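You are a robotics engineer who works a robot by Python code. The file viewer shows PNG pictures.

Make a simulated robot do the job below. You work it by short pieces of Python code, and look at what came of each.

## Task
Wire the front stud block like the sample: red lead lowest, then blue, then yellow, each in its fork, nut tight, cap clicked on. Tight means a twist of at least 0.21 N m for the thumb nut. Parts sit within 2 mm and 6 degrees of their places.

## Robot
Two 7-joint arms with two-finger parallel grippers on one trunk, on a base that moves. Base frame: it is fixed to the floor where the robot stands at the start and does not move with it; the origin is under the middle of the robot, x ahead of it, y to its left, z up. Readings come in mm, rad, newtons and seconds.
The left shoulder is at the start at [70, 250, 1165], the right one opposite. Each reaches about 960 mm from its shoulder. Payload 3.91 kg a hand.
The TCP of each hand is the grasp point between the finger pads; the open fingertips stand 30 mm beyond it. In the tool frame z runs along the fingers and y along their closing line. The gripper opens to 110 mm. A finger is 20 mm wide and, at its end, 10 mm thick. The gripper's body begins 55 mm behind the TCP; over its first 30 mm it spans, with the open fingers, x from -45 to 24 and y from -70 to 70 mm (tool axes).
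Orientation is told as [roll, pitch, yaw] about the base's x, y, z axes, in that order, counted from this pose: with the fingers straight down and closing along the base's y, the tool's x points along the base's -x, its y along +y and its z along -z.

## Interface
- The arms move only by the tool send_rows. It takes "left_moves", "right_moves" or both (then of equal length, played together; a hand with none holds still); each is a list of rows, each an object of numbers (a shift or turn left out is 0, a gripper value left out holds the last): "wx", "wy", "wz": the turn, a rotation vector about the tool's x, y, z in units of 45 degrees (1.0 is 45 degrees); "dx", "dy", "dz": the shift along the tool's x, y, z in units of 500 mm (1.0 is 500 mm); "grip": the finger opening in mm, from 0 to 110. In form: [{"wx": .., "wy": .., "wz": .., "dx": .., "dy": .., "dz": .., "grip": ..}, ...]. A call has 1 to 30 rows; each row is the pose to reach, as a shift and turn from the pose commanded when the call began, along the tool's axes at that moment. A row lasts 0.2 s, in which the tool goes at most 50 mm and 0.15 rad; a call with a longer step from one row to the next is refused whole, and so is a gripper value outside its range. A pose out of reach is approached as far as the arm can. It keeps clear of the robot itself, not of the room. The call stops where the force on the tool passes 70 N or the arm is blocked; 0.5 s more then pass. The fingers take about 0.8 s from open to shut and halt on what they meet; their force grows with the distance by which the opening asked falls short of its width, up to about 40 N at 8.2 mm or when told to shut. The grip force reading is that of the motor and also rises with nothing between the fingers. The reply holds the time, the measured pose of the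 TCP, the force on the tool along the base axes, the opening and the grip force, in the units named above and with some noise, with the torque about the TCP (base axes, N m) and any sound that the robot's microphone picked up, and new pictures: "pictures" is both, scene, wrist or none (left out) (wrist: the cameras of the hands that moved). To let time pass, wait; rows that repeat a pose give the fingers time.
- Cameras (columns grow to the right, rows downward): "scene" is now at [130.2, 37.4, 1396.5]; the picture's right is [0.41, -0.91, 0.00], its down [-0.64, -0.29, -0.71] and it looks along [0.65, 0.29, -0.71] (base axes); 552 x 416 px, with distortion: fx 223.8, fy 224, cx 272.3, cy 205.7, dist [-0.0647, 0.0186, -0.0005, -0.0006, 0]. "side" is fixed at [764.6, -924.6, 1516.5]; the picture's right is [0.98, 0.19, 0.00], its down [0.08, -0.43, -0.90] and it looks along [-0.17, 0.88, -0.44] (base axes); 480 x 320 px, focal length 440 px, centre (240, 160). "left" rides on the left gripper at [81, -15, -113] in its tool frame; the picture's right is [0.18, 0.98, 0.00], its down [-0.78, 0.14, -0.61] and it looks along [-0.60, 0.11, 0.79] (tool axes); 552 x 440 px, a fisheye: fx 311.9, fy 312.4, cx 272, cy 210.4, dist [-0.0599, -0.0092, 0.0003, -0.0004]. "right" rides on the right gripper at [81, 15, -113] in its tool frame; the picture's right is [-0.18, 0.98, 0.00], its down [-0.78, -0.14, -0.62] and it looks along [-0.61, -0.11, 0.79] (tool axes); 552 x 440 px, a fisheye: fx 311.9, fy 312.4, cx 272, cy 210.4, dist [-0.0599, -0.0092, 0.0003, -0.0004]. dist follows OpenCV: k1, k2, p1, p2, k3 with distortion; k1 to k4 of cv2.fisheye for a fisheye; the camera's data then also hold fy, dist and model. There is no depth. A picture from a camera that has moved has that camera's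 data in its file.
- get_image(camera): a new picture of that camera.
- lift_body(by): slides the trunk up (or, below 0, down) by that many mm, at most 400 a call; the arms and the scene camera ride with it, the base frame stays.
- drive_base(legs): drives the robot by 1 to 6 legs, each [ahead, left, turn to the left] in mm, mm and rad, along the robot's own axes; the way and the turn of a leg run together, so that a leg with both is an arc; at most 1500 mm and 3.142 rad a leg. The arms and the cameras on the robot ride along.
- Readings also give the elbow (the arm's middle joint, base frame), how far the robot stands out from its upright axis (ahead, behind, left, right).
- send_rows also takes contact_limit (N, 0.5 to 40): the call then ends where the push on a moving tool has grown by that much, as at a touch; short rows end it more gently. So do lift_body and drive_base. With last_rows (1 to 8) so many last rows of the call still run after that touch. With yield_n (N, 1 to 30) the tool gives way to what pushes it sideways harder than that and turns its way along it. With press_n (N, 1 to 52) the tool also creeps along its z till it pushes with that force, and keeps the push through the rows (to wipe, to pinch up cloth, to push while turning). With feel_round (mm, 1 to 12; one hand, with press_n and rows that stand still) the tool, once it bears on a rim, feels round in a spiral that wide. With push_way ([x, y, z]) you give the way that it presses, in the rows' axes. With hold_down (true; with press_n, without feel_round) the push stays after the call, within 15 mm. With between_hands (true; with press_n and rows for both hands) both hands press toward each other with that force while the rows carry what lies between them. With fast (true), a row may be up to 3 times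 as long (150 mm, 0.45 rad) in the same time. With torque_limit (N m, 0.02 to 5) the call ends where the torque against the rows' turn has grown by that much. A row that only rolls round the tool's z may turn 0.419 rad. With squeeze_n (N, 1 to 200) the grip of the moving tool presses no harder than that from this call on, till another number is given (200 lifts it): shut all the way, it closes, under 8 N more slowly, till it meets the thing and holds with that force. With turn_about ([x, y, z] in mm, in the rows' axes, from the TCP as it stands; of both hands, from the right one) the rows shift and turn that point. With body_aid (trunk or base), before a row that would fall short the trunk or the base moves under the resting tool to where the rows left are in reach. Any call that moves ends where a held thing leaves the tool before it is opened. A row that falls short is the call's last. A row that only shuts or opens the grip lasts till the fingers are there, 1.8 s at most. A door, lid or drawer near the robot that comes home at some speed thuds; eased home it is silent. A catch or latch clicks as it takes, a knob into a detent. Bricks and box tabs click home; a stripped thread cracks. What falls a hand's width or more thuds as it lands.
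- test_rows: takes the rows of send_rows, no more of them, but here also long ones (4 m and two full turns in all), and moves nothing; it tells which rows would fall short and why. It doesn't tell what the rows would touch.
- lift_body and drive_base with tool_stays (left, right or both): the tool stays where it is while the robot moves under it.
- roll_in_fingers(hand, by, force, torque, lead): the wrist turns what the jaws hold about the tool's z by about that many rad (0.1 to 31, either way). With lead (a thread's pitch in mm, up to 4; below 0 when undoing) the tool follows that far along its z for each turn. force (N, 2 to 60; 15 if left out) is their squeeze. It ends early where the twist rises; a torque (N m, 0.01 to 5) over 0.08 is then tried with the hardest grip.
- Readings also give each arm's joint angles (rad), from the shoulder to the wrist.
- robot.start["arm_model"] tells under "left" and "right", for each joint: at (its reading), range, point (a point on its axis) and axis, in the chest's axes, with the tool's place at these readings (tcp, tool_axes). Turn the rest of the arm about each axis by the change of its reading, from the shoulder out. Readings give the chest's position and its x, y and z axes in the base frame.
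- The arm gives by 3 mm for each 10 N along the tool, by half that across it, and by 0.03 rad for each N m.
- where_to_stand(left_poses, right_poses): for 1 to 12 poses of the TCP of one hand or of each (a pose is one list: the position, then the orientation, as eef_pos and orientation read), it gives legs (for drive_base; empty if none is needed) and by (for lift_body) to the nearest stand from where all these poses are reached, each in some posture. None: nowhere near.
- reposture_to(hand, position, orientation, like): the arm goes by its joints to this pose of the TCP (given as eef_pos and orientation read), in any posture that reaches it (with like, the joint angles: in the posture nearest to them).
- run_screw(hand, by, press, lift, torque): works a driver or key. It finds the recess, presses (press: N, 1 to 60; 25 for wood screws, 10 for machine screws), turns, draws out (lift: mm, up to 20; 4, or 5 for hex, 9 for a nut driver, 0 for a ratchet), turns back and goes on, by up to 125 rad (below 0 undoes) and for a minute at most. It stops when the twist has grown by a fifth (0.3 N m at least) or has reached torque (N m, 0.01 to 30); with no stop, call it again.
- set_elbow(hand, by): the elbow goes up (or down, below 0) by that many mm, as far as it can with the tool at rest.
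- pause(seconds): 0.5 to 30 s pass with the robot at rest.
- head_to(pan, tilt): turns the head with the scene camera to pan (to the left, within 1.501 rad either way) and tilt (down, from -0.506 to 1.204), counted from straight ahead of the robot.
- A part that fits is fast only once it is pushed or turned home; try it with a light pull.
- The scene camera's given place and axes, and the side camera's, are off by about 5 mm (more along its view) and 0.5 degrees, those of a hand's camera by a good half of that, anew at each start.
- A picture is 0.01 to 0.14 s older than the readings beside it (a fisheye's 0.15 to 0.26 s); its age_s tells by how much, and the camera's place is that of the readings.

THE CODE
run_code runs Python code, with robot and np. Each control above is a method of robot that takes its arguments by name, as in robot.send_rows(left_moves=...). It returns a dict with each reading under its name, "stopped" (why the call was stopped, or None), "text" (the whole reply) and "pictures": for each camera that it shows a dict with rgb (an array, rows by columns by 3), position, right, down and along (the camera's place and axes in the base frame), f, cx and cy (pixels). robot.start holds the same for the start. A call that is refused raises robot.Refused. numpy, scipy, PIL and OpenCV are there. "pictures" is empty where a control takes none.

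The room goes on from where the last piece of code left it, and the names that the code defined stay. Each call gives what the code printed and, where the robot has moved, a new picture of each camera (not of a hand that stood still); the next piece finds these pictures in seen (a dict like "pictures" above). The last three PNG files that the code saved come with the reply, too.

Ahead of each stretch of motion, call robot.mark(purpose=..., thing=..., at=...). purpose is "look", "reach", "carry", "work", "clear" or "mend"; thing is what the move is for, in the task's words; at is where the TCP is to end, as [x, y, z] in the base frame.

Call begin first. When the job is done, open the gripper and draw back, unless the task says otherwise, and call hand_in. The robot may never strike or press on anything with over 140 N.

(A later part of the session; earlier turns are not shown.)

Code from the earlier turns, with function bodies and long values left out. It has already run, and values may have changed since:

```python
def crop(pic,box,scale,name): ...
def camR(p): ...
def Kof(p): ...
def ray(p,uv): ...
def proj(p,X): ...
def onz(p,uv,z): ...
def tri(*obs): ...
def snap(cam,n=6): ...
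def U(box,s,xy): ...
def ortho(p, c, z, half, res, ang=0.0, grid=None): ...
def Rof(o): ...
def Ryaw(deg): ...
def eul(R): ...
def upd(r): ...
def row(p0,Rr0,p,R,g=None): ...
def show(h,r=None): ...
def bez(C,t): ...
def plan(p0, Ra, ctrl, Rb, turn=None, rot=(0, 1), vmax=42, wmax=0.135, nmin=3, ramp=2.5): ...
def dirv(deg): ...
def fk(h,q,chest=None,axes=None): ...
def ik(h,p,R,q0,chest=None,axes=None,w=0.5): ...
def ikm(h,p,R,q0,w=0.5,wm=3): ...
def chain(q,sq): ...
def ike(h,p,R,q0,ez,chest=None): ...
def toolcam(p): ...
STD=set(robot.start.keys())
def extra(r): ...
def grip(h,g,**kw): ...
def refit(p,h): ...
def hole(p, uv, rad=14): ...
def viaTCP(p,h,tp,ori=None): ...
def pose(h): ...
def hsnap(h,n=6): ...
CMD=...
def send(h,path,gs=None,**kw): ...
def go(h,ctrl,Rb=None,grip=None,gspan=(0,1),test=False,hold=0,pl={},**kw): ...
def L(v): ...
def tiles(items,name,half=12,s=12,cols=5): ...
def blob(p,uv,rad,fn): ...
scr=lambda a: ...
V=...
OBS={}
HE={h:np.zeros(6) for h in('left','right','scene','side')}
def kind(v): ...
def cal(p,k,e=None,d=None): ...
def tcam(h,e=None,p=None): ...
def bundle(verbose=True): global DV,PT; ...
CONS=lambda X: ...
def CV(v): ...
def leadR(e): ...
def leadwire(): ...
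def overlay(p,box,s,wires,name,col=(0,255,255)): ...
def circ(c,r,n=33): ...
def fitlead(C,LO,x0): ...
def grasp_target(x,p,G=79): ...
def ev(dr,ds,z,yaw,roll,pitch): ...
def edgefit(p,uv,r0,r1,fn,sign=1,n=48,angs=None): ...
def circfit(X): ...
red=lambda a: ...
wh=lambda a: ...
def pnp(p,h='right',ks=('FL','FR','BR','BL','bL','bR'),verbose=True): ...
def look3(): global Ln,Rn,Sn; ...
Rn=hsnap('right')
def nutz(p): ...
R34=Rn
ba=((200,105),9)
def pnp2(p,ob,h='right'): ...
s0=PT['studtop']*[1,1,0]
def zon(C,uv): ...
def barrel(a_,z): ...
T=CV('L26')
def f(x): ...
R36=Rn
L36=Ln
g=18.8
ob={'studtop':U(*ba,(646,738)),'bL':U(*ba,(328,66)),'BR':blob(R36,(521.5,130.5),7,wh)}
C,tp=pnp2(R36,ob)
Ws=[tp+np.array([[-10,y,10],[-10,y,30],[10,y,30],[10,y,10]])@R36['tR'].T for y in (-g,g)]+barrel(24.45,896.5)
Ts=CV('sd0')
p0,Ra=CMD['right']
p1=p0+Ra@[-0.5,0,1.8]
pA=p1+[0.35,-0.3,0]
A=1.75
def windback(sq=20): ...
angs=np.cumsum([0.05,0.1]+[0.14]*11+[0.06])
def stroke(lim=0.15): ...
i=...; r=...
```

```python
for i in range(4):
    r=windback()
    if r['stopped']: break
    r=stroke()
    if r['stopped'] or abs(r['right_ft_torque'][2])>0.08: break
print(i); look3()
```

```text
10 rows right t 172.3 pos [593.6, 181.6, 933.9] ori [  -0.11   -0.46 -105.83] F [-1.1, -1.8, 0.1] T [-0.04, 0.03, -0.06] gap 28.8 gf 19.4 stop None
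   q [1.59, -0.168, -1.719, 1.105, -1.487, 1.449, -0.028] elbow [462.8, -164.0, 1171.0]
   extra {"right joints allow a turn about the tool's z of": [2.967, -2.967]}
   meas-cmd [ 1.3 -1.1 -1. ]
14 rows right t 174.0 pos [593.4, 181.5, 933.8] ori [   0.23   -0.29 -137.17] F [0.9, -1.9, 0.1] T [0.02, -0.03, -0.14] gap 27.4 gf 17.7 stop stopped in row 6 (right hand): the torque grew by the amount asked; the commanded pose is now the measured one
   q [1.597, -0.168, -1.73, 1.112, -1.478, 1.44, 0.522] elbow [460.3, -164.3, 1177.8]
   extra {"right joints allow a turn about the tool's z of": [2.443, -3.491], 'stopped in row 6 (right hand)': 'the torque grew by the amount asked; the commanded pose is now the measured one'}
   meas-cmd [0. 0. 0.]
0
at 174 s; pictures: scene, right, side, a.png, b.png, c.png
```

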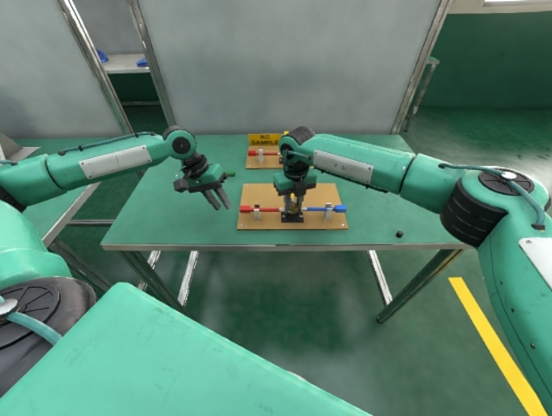

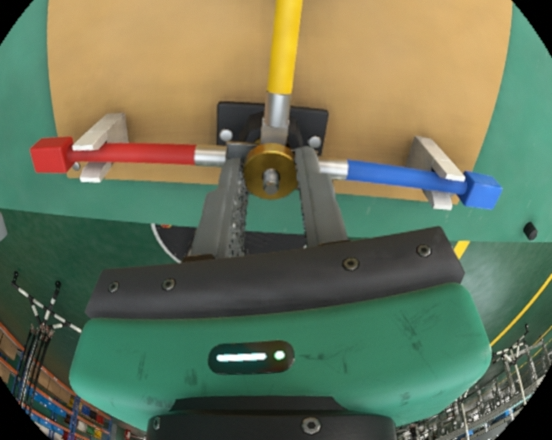

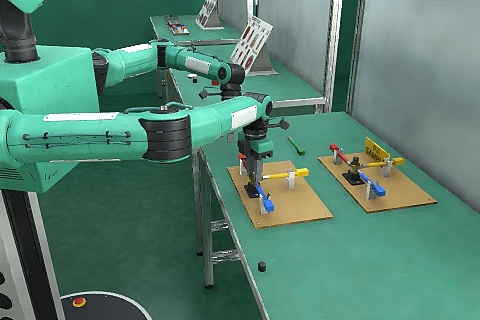

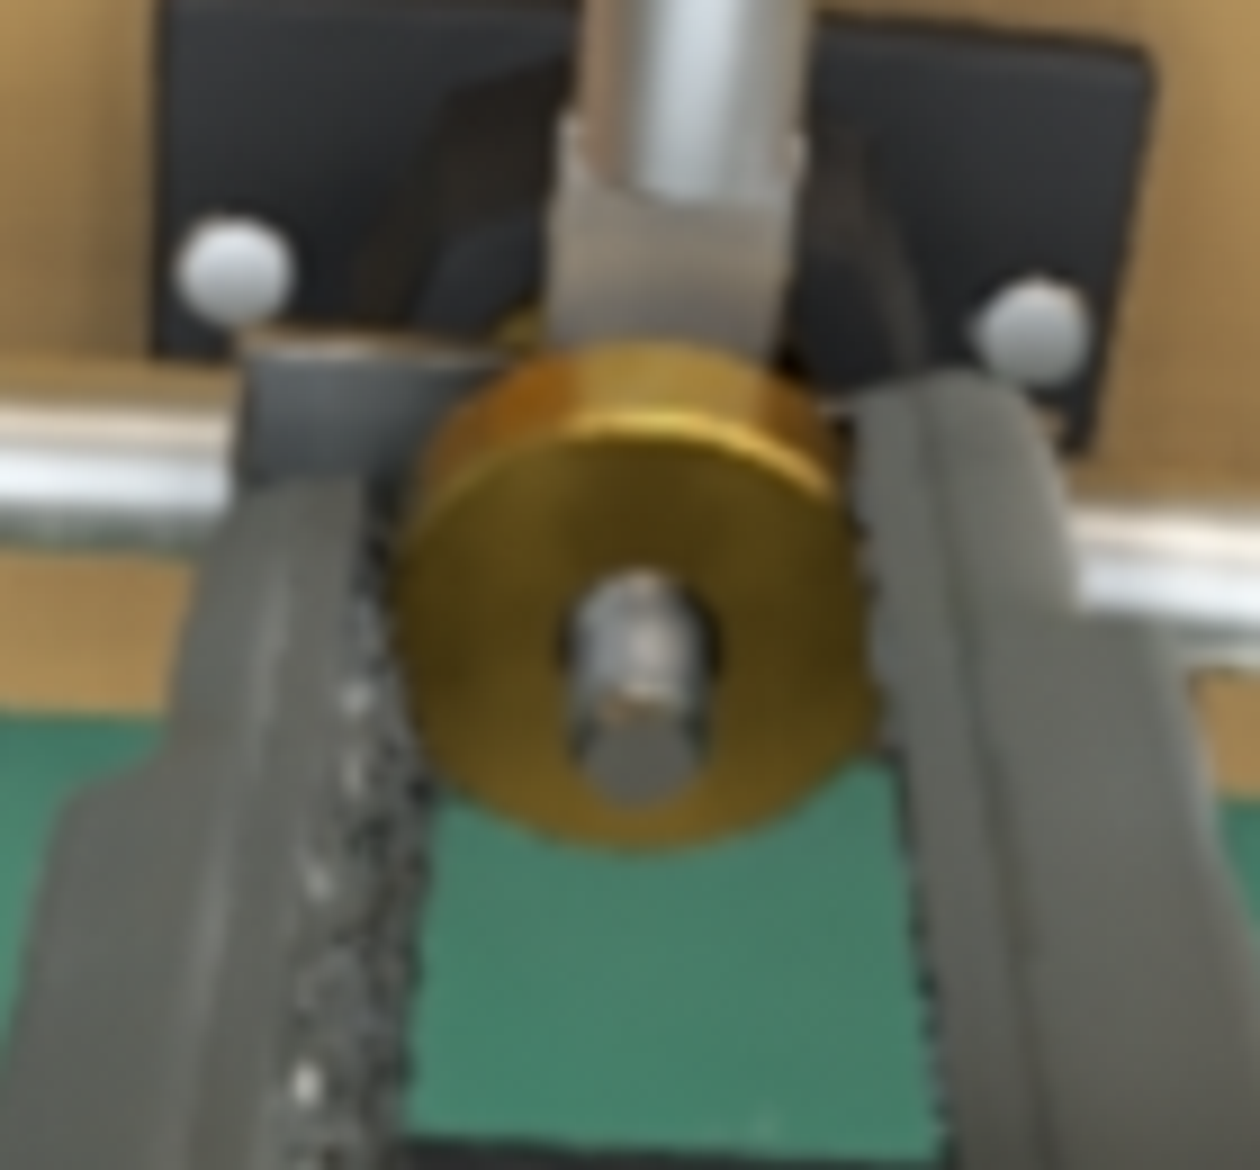

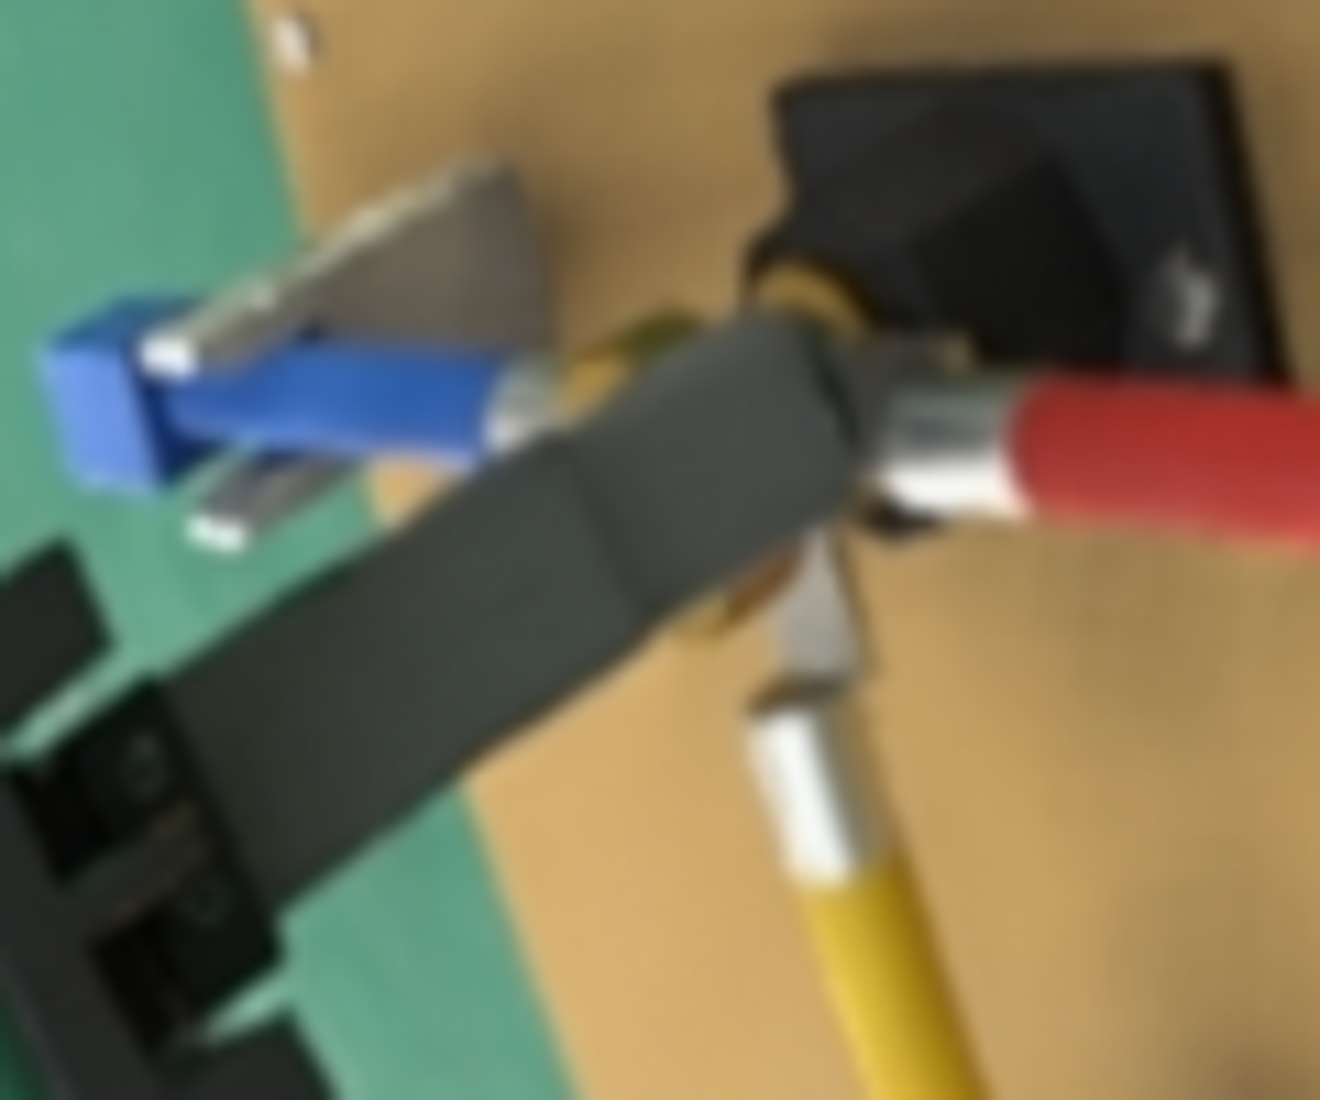

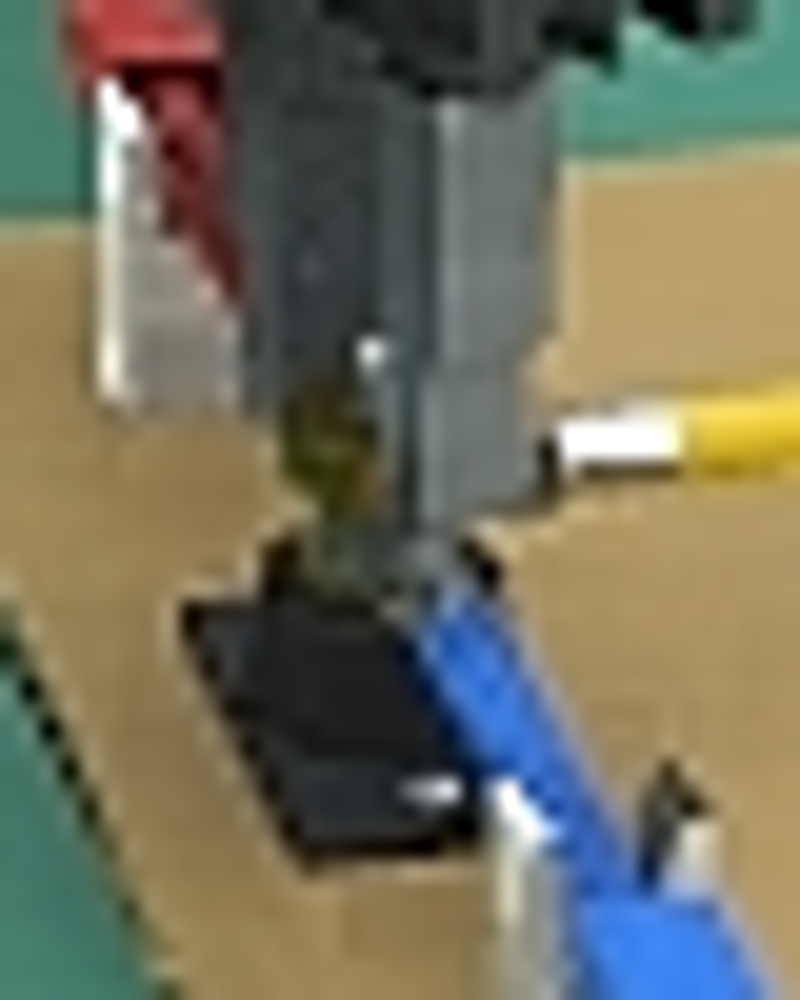

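```python
tot=0; log=[]
def twist(a,**kw):
    global tot
    r=upd(robot.send_rows(right_moves=[dict(wz=float(a*f*4/np.pi),grip=0) for f in (0.5,1)],**kw)); tot+=a
    log.append((tot,r['right_ft_torque'][2])); print(round(tot,3),'yaw',round(np.degrees(r['right_orientation'][2]),2),'T',r['right_ft_torque'],'F',r['right_wrist_force'],'gap',r['right_finger_gap'],r['right_grasp_force'],r['stopped'],{k:v for k,v in r.items() if k not in STD and 'joints' not in k})
    return r['right_ft_torque'][2]
tq=twist(0.02,squeeze_n=35)
for i in range(4):
    if tq>0.27: break
    tq=twist(0.03 if tq<0.15 else 0.02)
```

```text
0.02 yaw -137.91 T [0.02, -0.13, 0.09] F [0.8, -2.2, -0.1] gap 27.2 31.1 None {}
0.05 yaw -139.63 T [-0.03, -0.05, 0.19] F [3.6, -0.7, 0.6] gap 27.2 31.5 None {}
0.07 yaw -140.37 T [0.03, -0.07, 0.17] F [0.6, -4.1, 0.7] gap 27.2 31.0 None {}
0.09 yaw -141.52 T [0.06, -0.01, 0.24] F [-0.9, -2.6, -1.0] gap 27.2 31.1 None {}
0.11 yaw -142.67 T [0.0, 0.01, 0.21] F [-1.6, -3.6, -0.2] gap 27.2 31.3 None {}
at 177 s; pictures: scene, right, side
```

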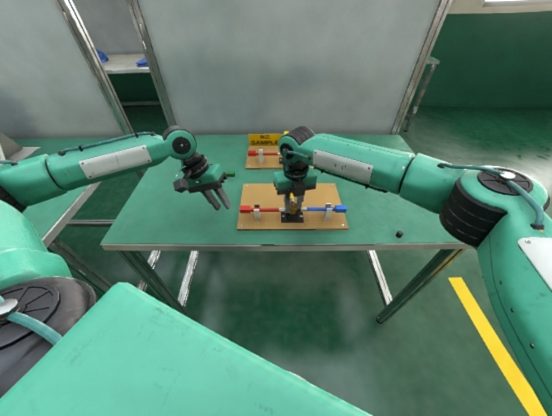

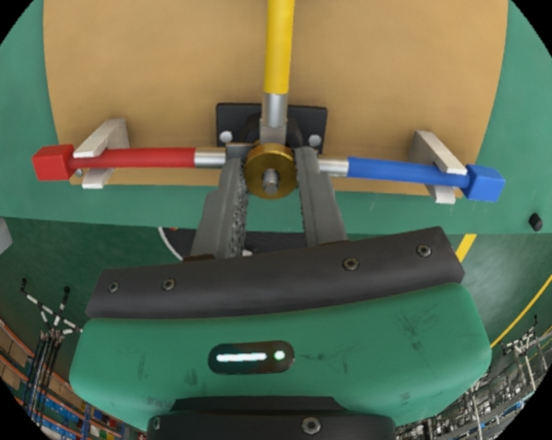

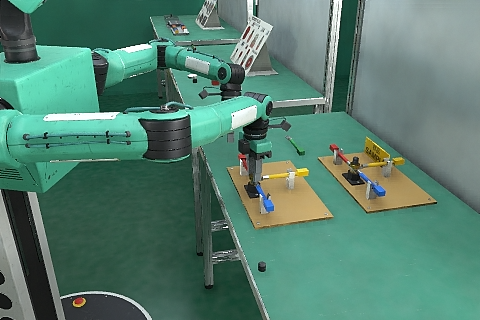

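```python
tq=twist(0.1)
for i in range(3):
    if tq>0.31: break
    tq=twist(0.06)
look3()
```

```text
0.21 yaw -148.11 T [0.04, -0.03, 0.37] F [2.7, -1.4, -0.2] gap 27.2 31.2 None {}
at 178 s; pictures: scene, right, side, a.png, b.png, c.png
```

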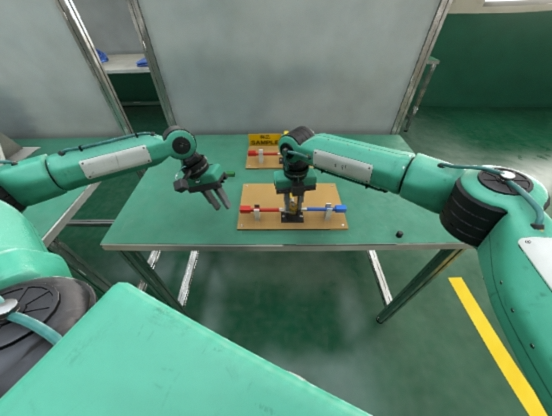

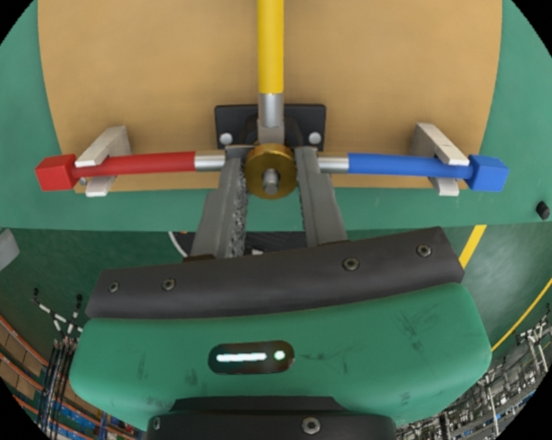

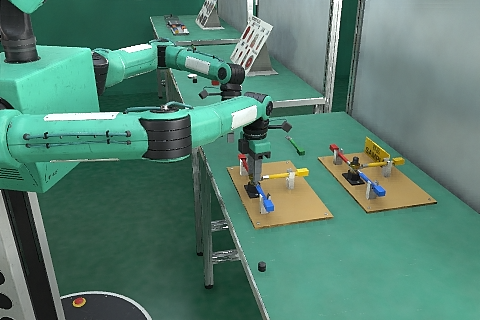

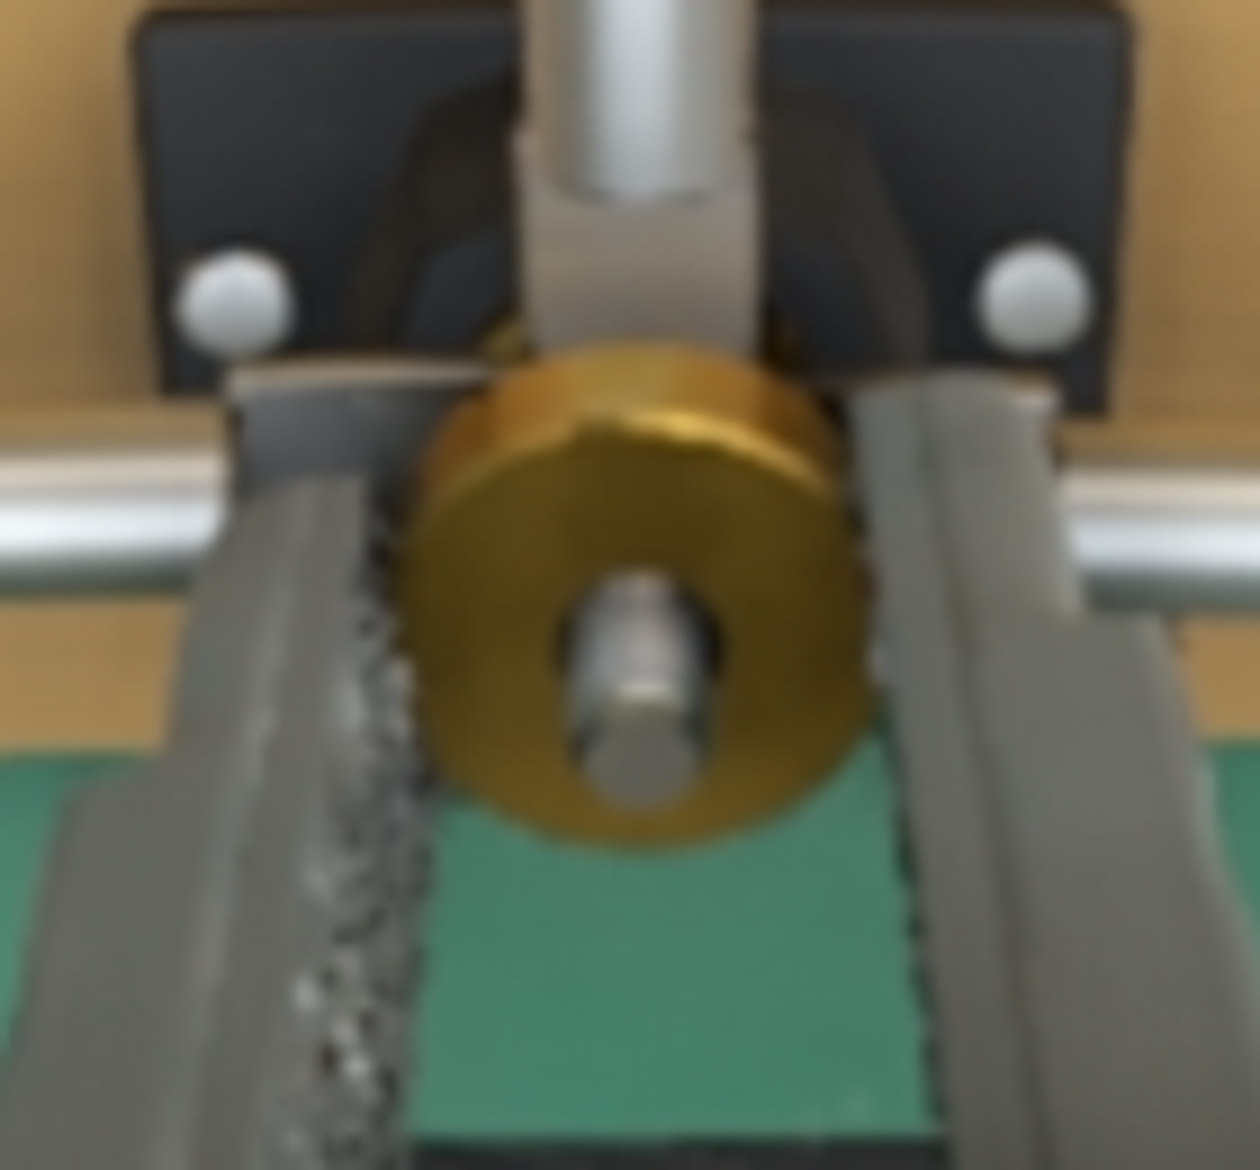

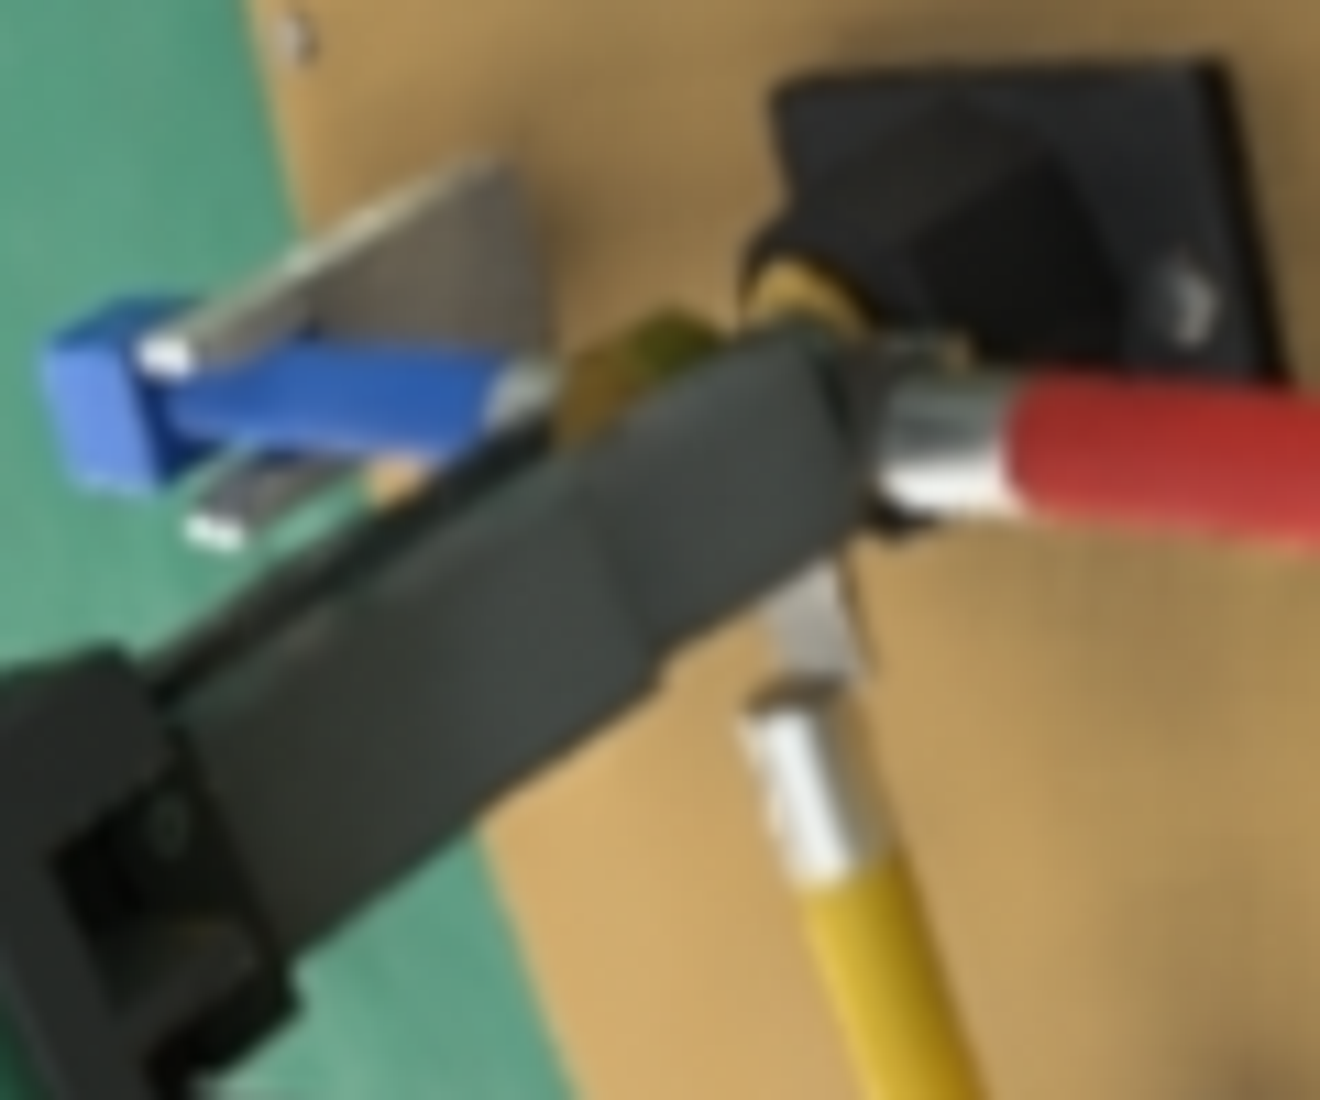

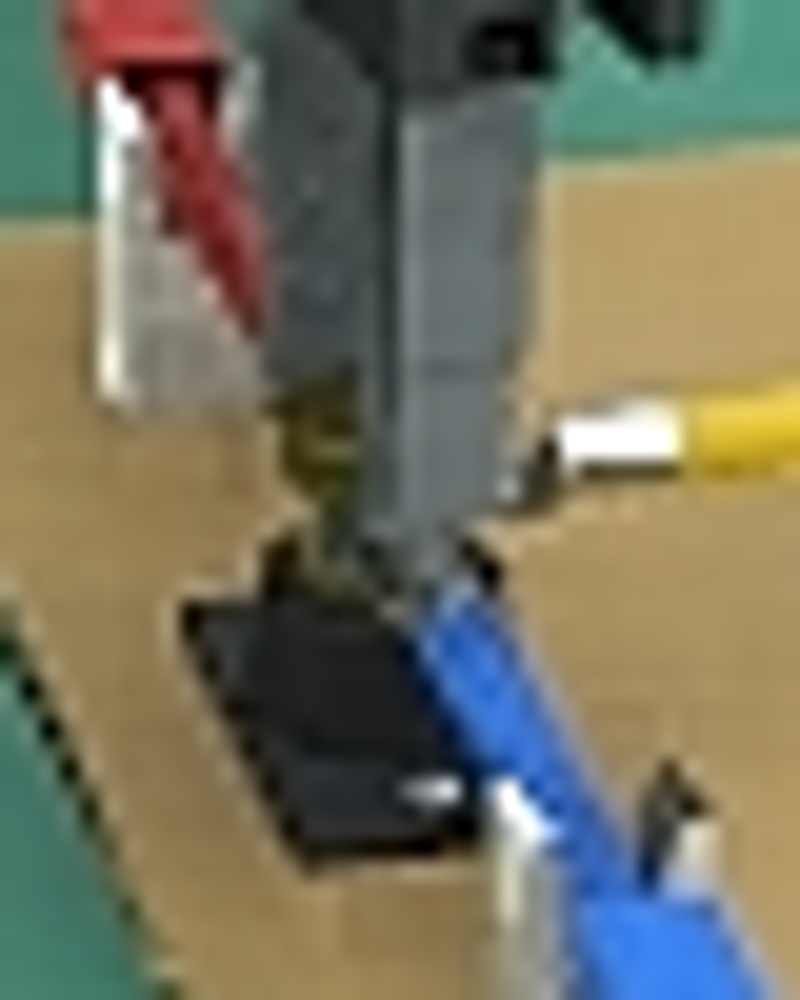

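```python
R38=Rn; V['R38']=R38; V['R36']=R36; V['R34']=R34
OBS['studtop'].update(R38=np.array(U(*ba,(639,765))),R36=np.array(U(*ba,(646,738))),R34=np.array(U(*ba,(640,743))))
OBS['bL'].update(R38=np.array(U(*ba,(235,304))),R36=np.array(U(*ba,(328,66))),R34=np.array(U(*ba,(256,232))))
OBS['bR'].update(R38=np.array(U(*ba,(1034,298))))
OBS['BR'].update(R36=blob(R36,(521.5,130.5),7,wh),R34=blob(R34,(512,13),7,wh))
bundle(False); print(HE['right'],PT['cap'],PT['studtop'])
for v in ('R28','R30','R34','R36','R38'): print(v,DV[v],V[v]['tp']+DV[v][:3])
pm,Rm=pose('right'); CMD['right']=(pm,Rm)
robot.mark(purpose='clear',thing='thumb nut',at=[597,168,978])
grip('right',36)
go('right',[[pm[0],pm[1],965],[pm[0],pm[1]-1,975],[597,168,978]],Ryaw(-150),pl=dict(rot=(0.3,1),vmax=20,ramp=1.5))
L39=hsnap('left')
cap=PT['cap']; pre=np.array([cap[0]+1,cap[1],905]); c=[[630,20,990],[cap[0]-2,cap[1]+10,985],pre]; pl=dict(ramp=3)
for p,R in plan(*CMD['right'],c,Ryaw(-190),**pl): print(p,np.degrees(eul(R)[2]).round(0))
if go('right',c,Ryaw(-190),test=1,pl=pl):
    robot.mark(purpose='reach',thing='cap',at=L([cap[0],cap[1],880]))
    go('right',c,Ryaw(-190),pl=pl,hold=1)
    R40=hsnap('right'); V['R40']=R40; crop(R40,(200,100,340,230),9,'a.png')
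    L40=hsnap('left'); crop(L40,(25,120,145,220),11,'b.png'); SD40=snap('side'); crop(SD40,(240,235,285,280),20,'c.png')
```

```text
[ 3.66 -0.77 -0.87 -0.85 -2.79  3.44] [ 666.94 -146.03  862.65] [593.39 181.77 923.69]
R28 [-1.34 -0.02  0.85  0.18  0.17 -0.08] [699.86 -61.12 879.95]
R30 [ 0.45 -1.18  1.81 -0.45 -0.35 -0.24] [592.75 181.72 964.41]
R34 [ 2.52  0.67 -0.31  0.21 -0.04  0.7 ] [594.52 182.57 937.49]
R36 [ 0.94  0.26 -0.93 -0.08 -0.24 -1.01] [593.64 183.16 937.87]
R38 [-0.04  0.27 -0.22  0.13  0.29  0.5 ] [593.46 181.87 933.48]
right t 178.6 pos [593.4, 181.6, 933.6] ori [   0.46   -0.57 -149.2 ] F [-0.6, -1.0, -0.9] T [0.01, 0.0, -0.01] gap 35.9 gf 0.1 stop None
   q [1.599, -0.171, -1.735, 1.103, -1.47, 1.442, 0.728] elbow [462.5, -166.4, 1174.9]
   extra {'left_mean force': [0.11, 0.38, 0.29], 'right_mean force': [0.57, 0.01, 0.16], "right joints allow a turn about the tool's z of": [2.269, -3.665]}
4 rows right t 179.8 pos [596.8, 168.7, 980.2] ori [  -0.06   -0.17 -150.75] F [-0.5, -0.2, 0.2] T [0.0, -0.03, -0.02] gap 35.9 gf 0.0 stop None
   q [1.66, -0.126, -1.693, 1.152, -1.436, 1.484, 0.756] elbow [464.1, -179.1, 1200.9]
   extra {"right joints allow a turn about the tool's z of": [2.269, -3.665]}
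   meas-cmd [-0.2  0.7  2.2]
[598.42 161.64 978.5 ] -151.0
[602.68 142.55 979.88] -152.0
[609.78 110.7  981.67] -155.0
[618.33  72.45 982.81] -159.0
[626.89  34.19 982.58] -162.0
[635.46  -4.02 980.49] -166.0
[644.   -41.99 975.79] -170.0
[652.41 -79.26 967.07] -175.0
[ 660.38 -114.2   951.43] 180.0
[ 665.75 -137.29  929.3 ] 175.0
[ 667.62 -144.87  911.42] 171.0
[ 667.94 -146.03  905.  ] 170.0
12 rows
every row is in reach
13 rows right t 182.5 pos [662.6, -147.6, 902.3] ori [ -0.34  -0.23 169.25] F [0.8, -0.7, 0.1] T [-0.02, 0.0, 0.0] gap 35.9 gf 0.1 stop None
   q [1.595, 0.511, -1.796, 1.454, -1.518, 1.358, 1.121] elbow [425.6, -427.5, 1170.7]
   extra {"right joints allow a turn about the tool's z of": [1.92, -4.014]}
   meas-cmd [-5.34 -1.57 -2.7 ]
at 183 s; pictures: scene, right, side, a.png, b.png, c.png
```

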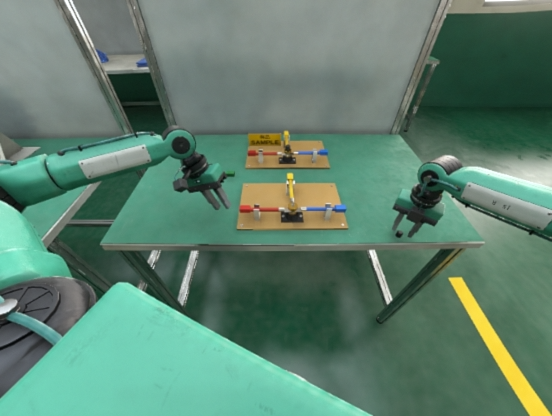

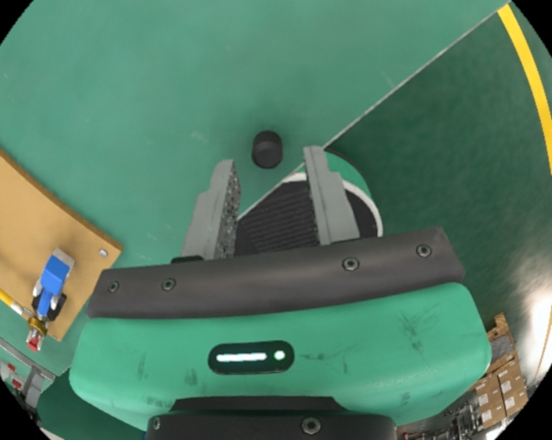

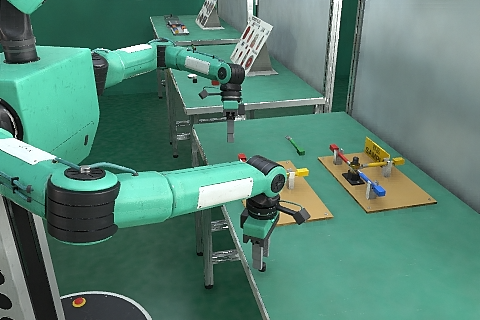

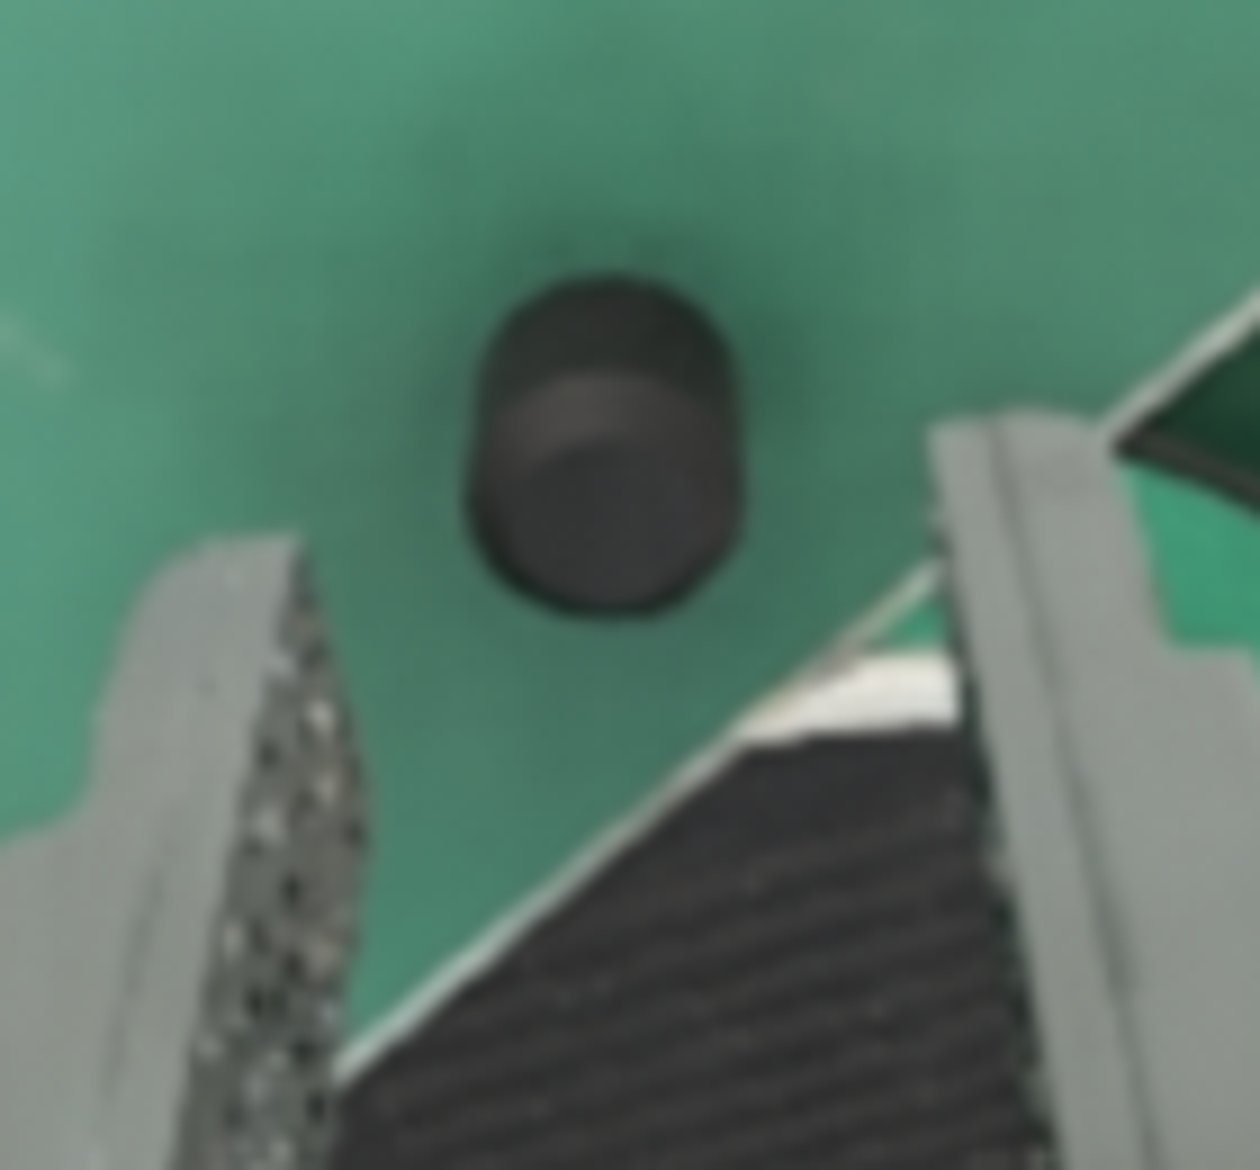

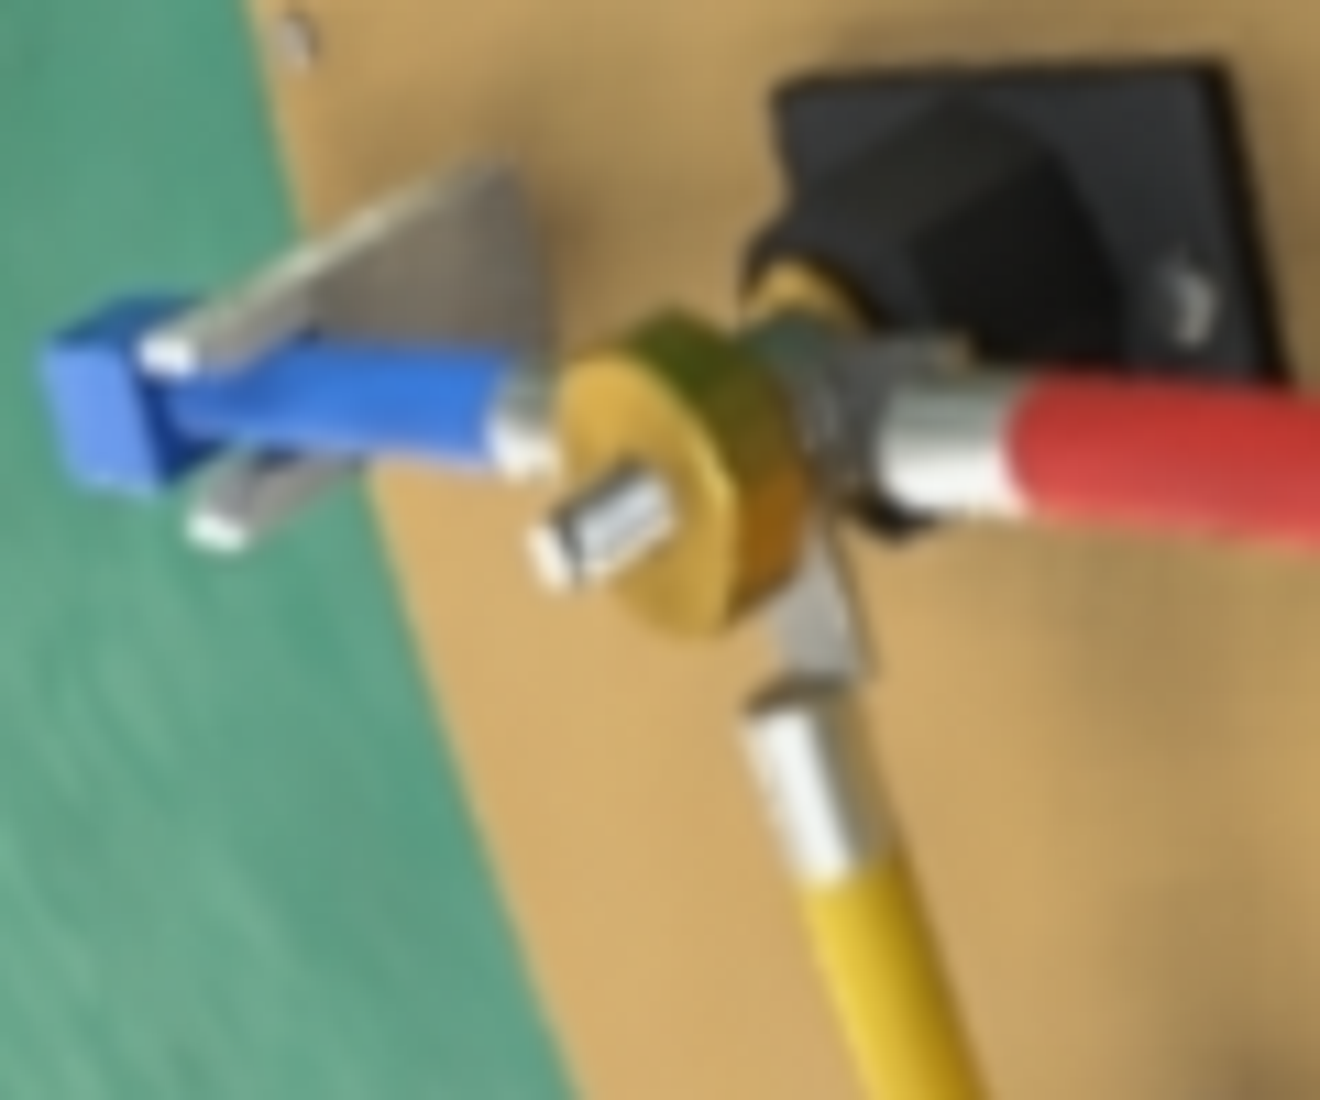

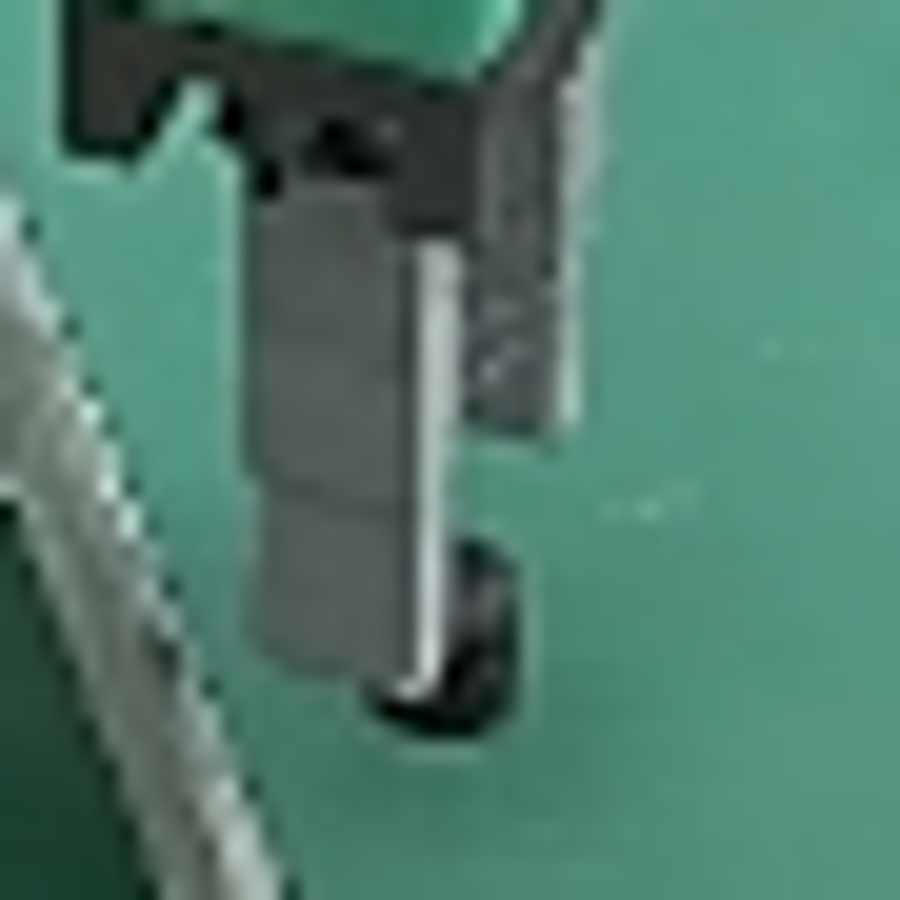

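```python
CMD['right']=pose('right'); b40=((200,100),9); C=cal(R40,'right')
grn=lambda a:a[...,1]
_,E1=edgefit(R40,U(*b40,(609,400)),8,19,grn,1,angs=np.arange(190,351,8))
_,E2=edgefit(R40,U(*b40,(607,495)),8,20,grn,1,angs=np.arange(0,181,8))
cb=circfit(onz(C,E1,848.7)); print('bottom',cb)
for z in (858,860,862,864): print(z,circfit(onz(C,np.vstack([E2,[U(*b40,(608,368))]*4]),z)))
for z in (862,864,866,868): print(z,circfit(onz(C,np.array([U(*b40,a) for a in [(608,440),(608,600),(515,520),(700,520)]]),z)))
print(R40['tp'],R40['tR'].T@(np.array([cb[0],cb[1],849])-R40['tp']))
Ts=CV('sd0'); Ts['rgb']=SD40['rgb']; g=18
Ws=[R40['tp']+np.array([[-10,y,10],[-10,y,30],[10,y,30],[10,y,10]])@R40['tR'].T for y in (-g,g+10)]+[circ([cb[0],cb[1],z],cb[2]) for z in(848.7,862)]
overlay(Ts,(240,235,285,280),20,Ws,'b.png'); overlay(C,(200,100,340,230),9,Ws[2:],'a.png')
```

```text
bottom [ 666.66 -146.62    8.58]
858 [ 663.85 -145.45    9.21]
860 [ 664.83 -145.88    9.09]
862 [ 665.82 -146.31    8.98]
864 [ 666.8  -146.73    8.86]
862 [ 664.14 -145.85    5.78]
864 [ 665.15 -146.28    5.7 ]
866 [ 666.16 -146.72    5.63]
868 [ 667.17 -147.15    5.55]
[ 662.6 -147.6  902.3] [ 4.1  -1.46 53.29]
at 183 s; pictures: b.png, a.png
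```

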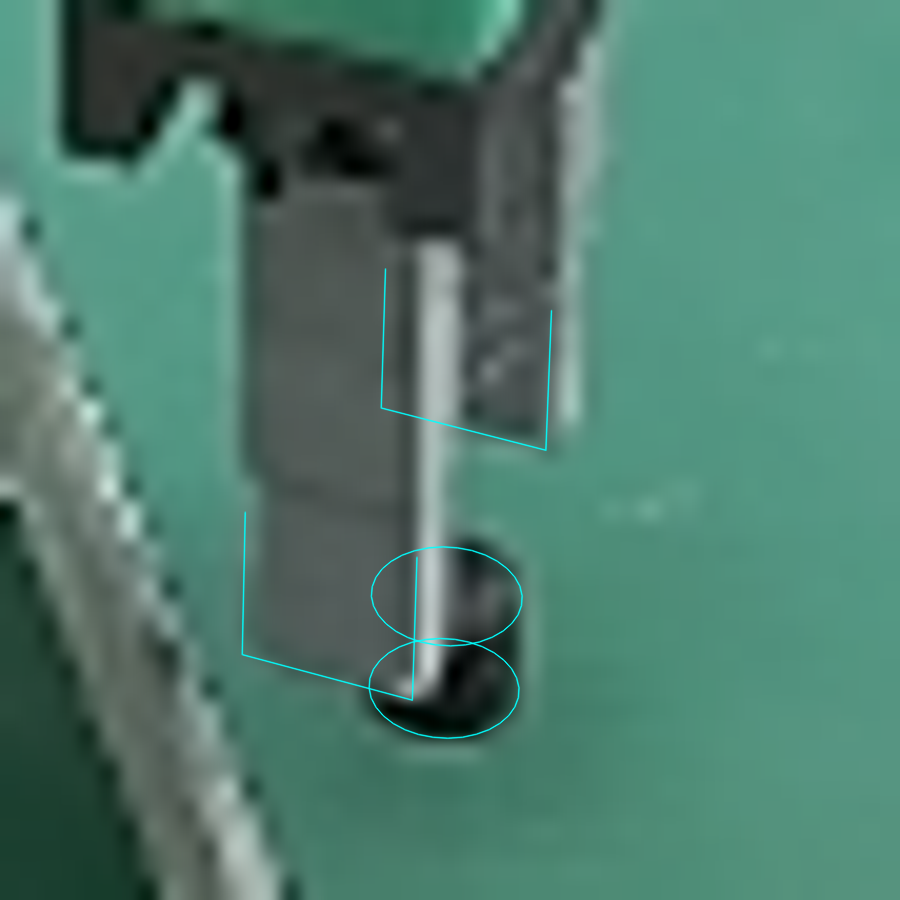

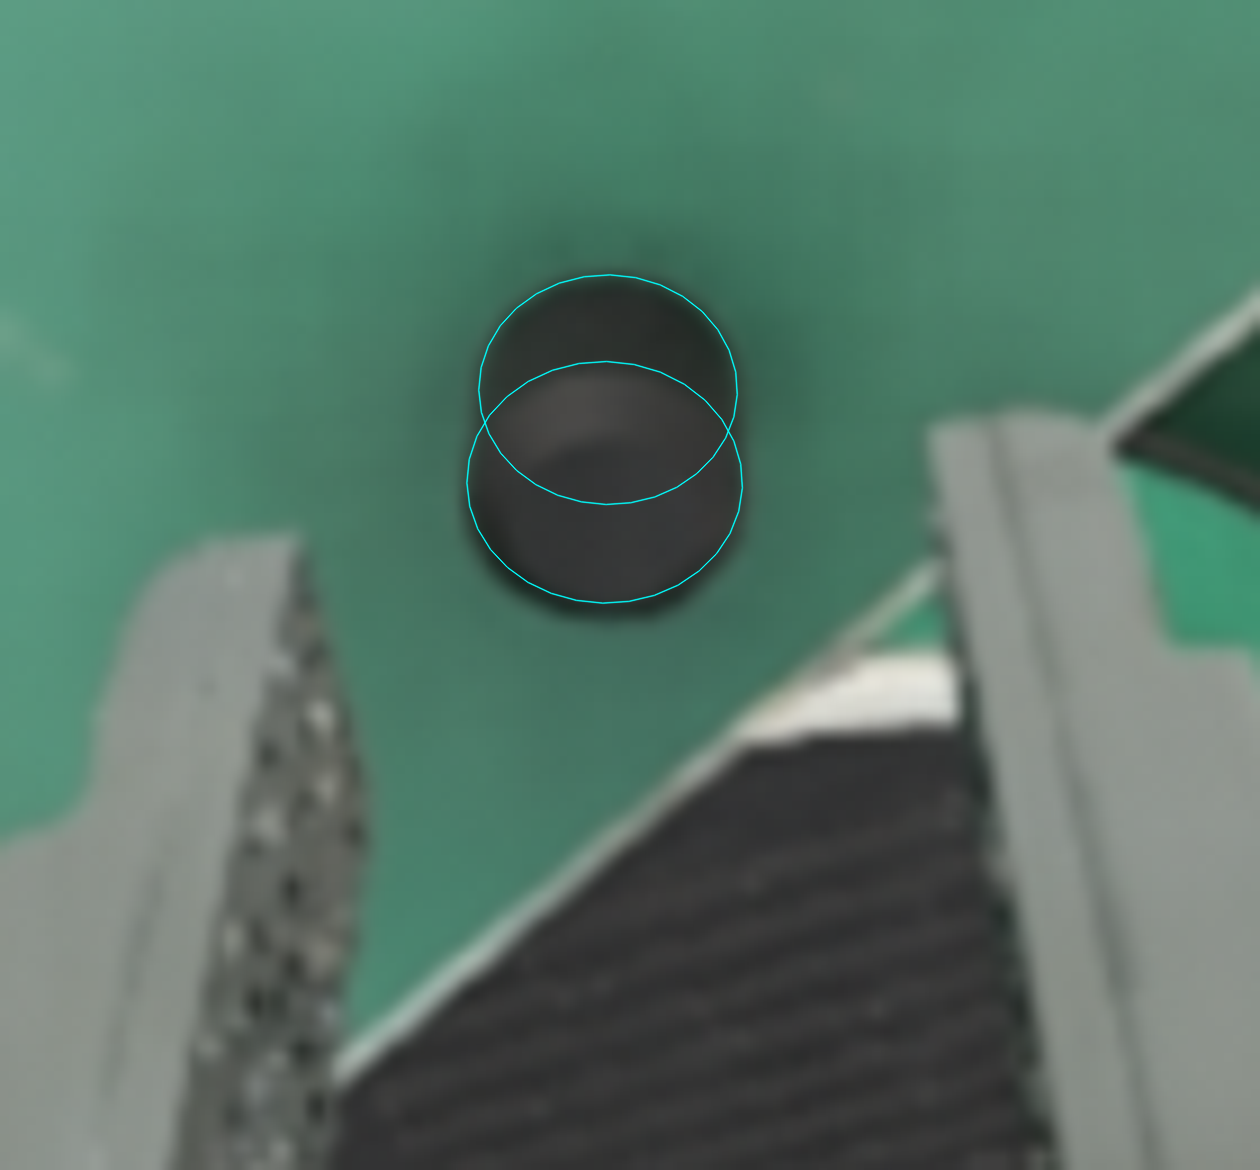

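```python
tgt=R40['tp']+R40['tR']@np.array([3.7,-1.3,53.3]); tgt[2]=881; print(tgt)
Rc=Ryaw(169.25)
r=go('right',[[tgt[0],tgt[1],896],tgt],Rc,pl=dict(vmax=6,ramp=1.5),contact_limit=3)
if not r['stopped']:
    R41=hsnap('right')
    grip('right',0,squeeze_n=35)
    R42=hsnap('right'); crop(R42,(200,110,340,240),9,'a.png'); crop(R41,(200,110,340,240),9,'b.png'); SD42=snap('side'); crop(SD42,(240,240,285,285),20,'c.png')
```

```text
[ 666.24 -146.71  881.  ]
5 rows right t 183.9 pos [666.1, -146.3, 883.2] ori [  0.17  -0.17 169.31] F [-0.3, -0.2, -0.5] T [-0.02, 0.02, 0.01] gap 35.9 gf 0.0 stop None
   q [1.569, 0.496, -1.808, 1.428, -1.541, 1.337, 1.117] elbow [431.2, -424.2, 1160.9]
   extra {"right joints allow a turn about the tool's z of": [1.92, -4.014]}
   meas-cmd [-0.14  0.41  2.2 ]
right t 184.9 pos [665.7, -145.8, 883.7] ori [  0.29   0.06 168.91] F [0.2, 0.5, 0.4] T [-0.01, -0.03, 0.0] gap 16.9 gf 35.0 stop None
   q [1.569, 0.496, -1.808, 1.431, -1.545, 1.335, 1.126] elbow [431.2, -424.2, 1160.9]
   extra {'left_mean force': [0.11, 0.05, 0.23], 'right_mean force': [-0.32, -0.24, 0.15], "right joints allow a turn about the tool's z of": [1.92, -4.014]}
at 185 s; pictures: scene, right, side, a.png, b.png, c.png
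```

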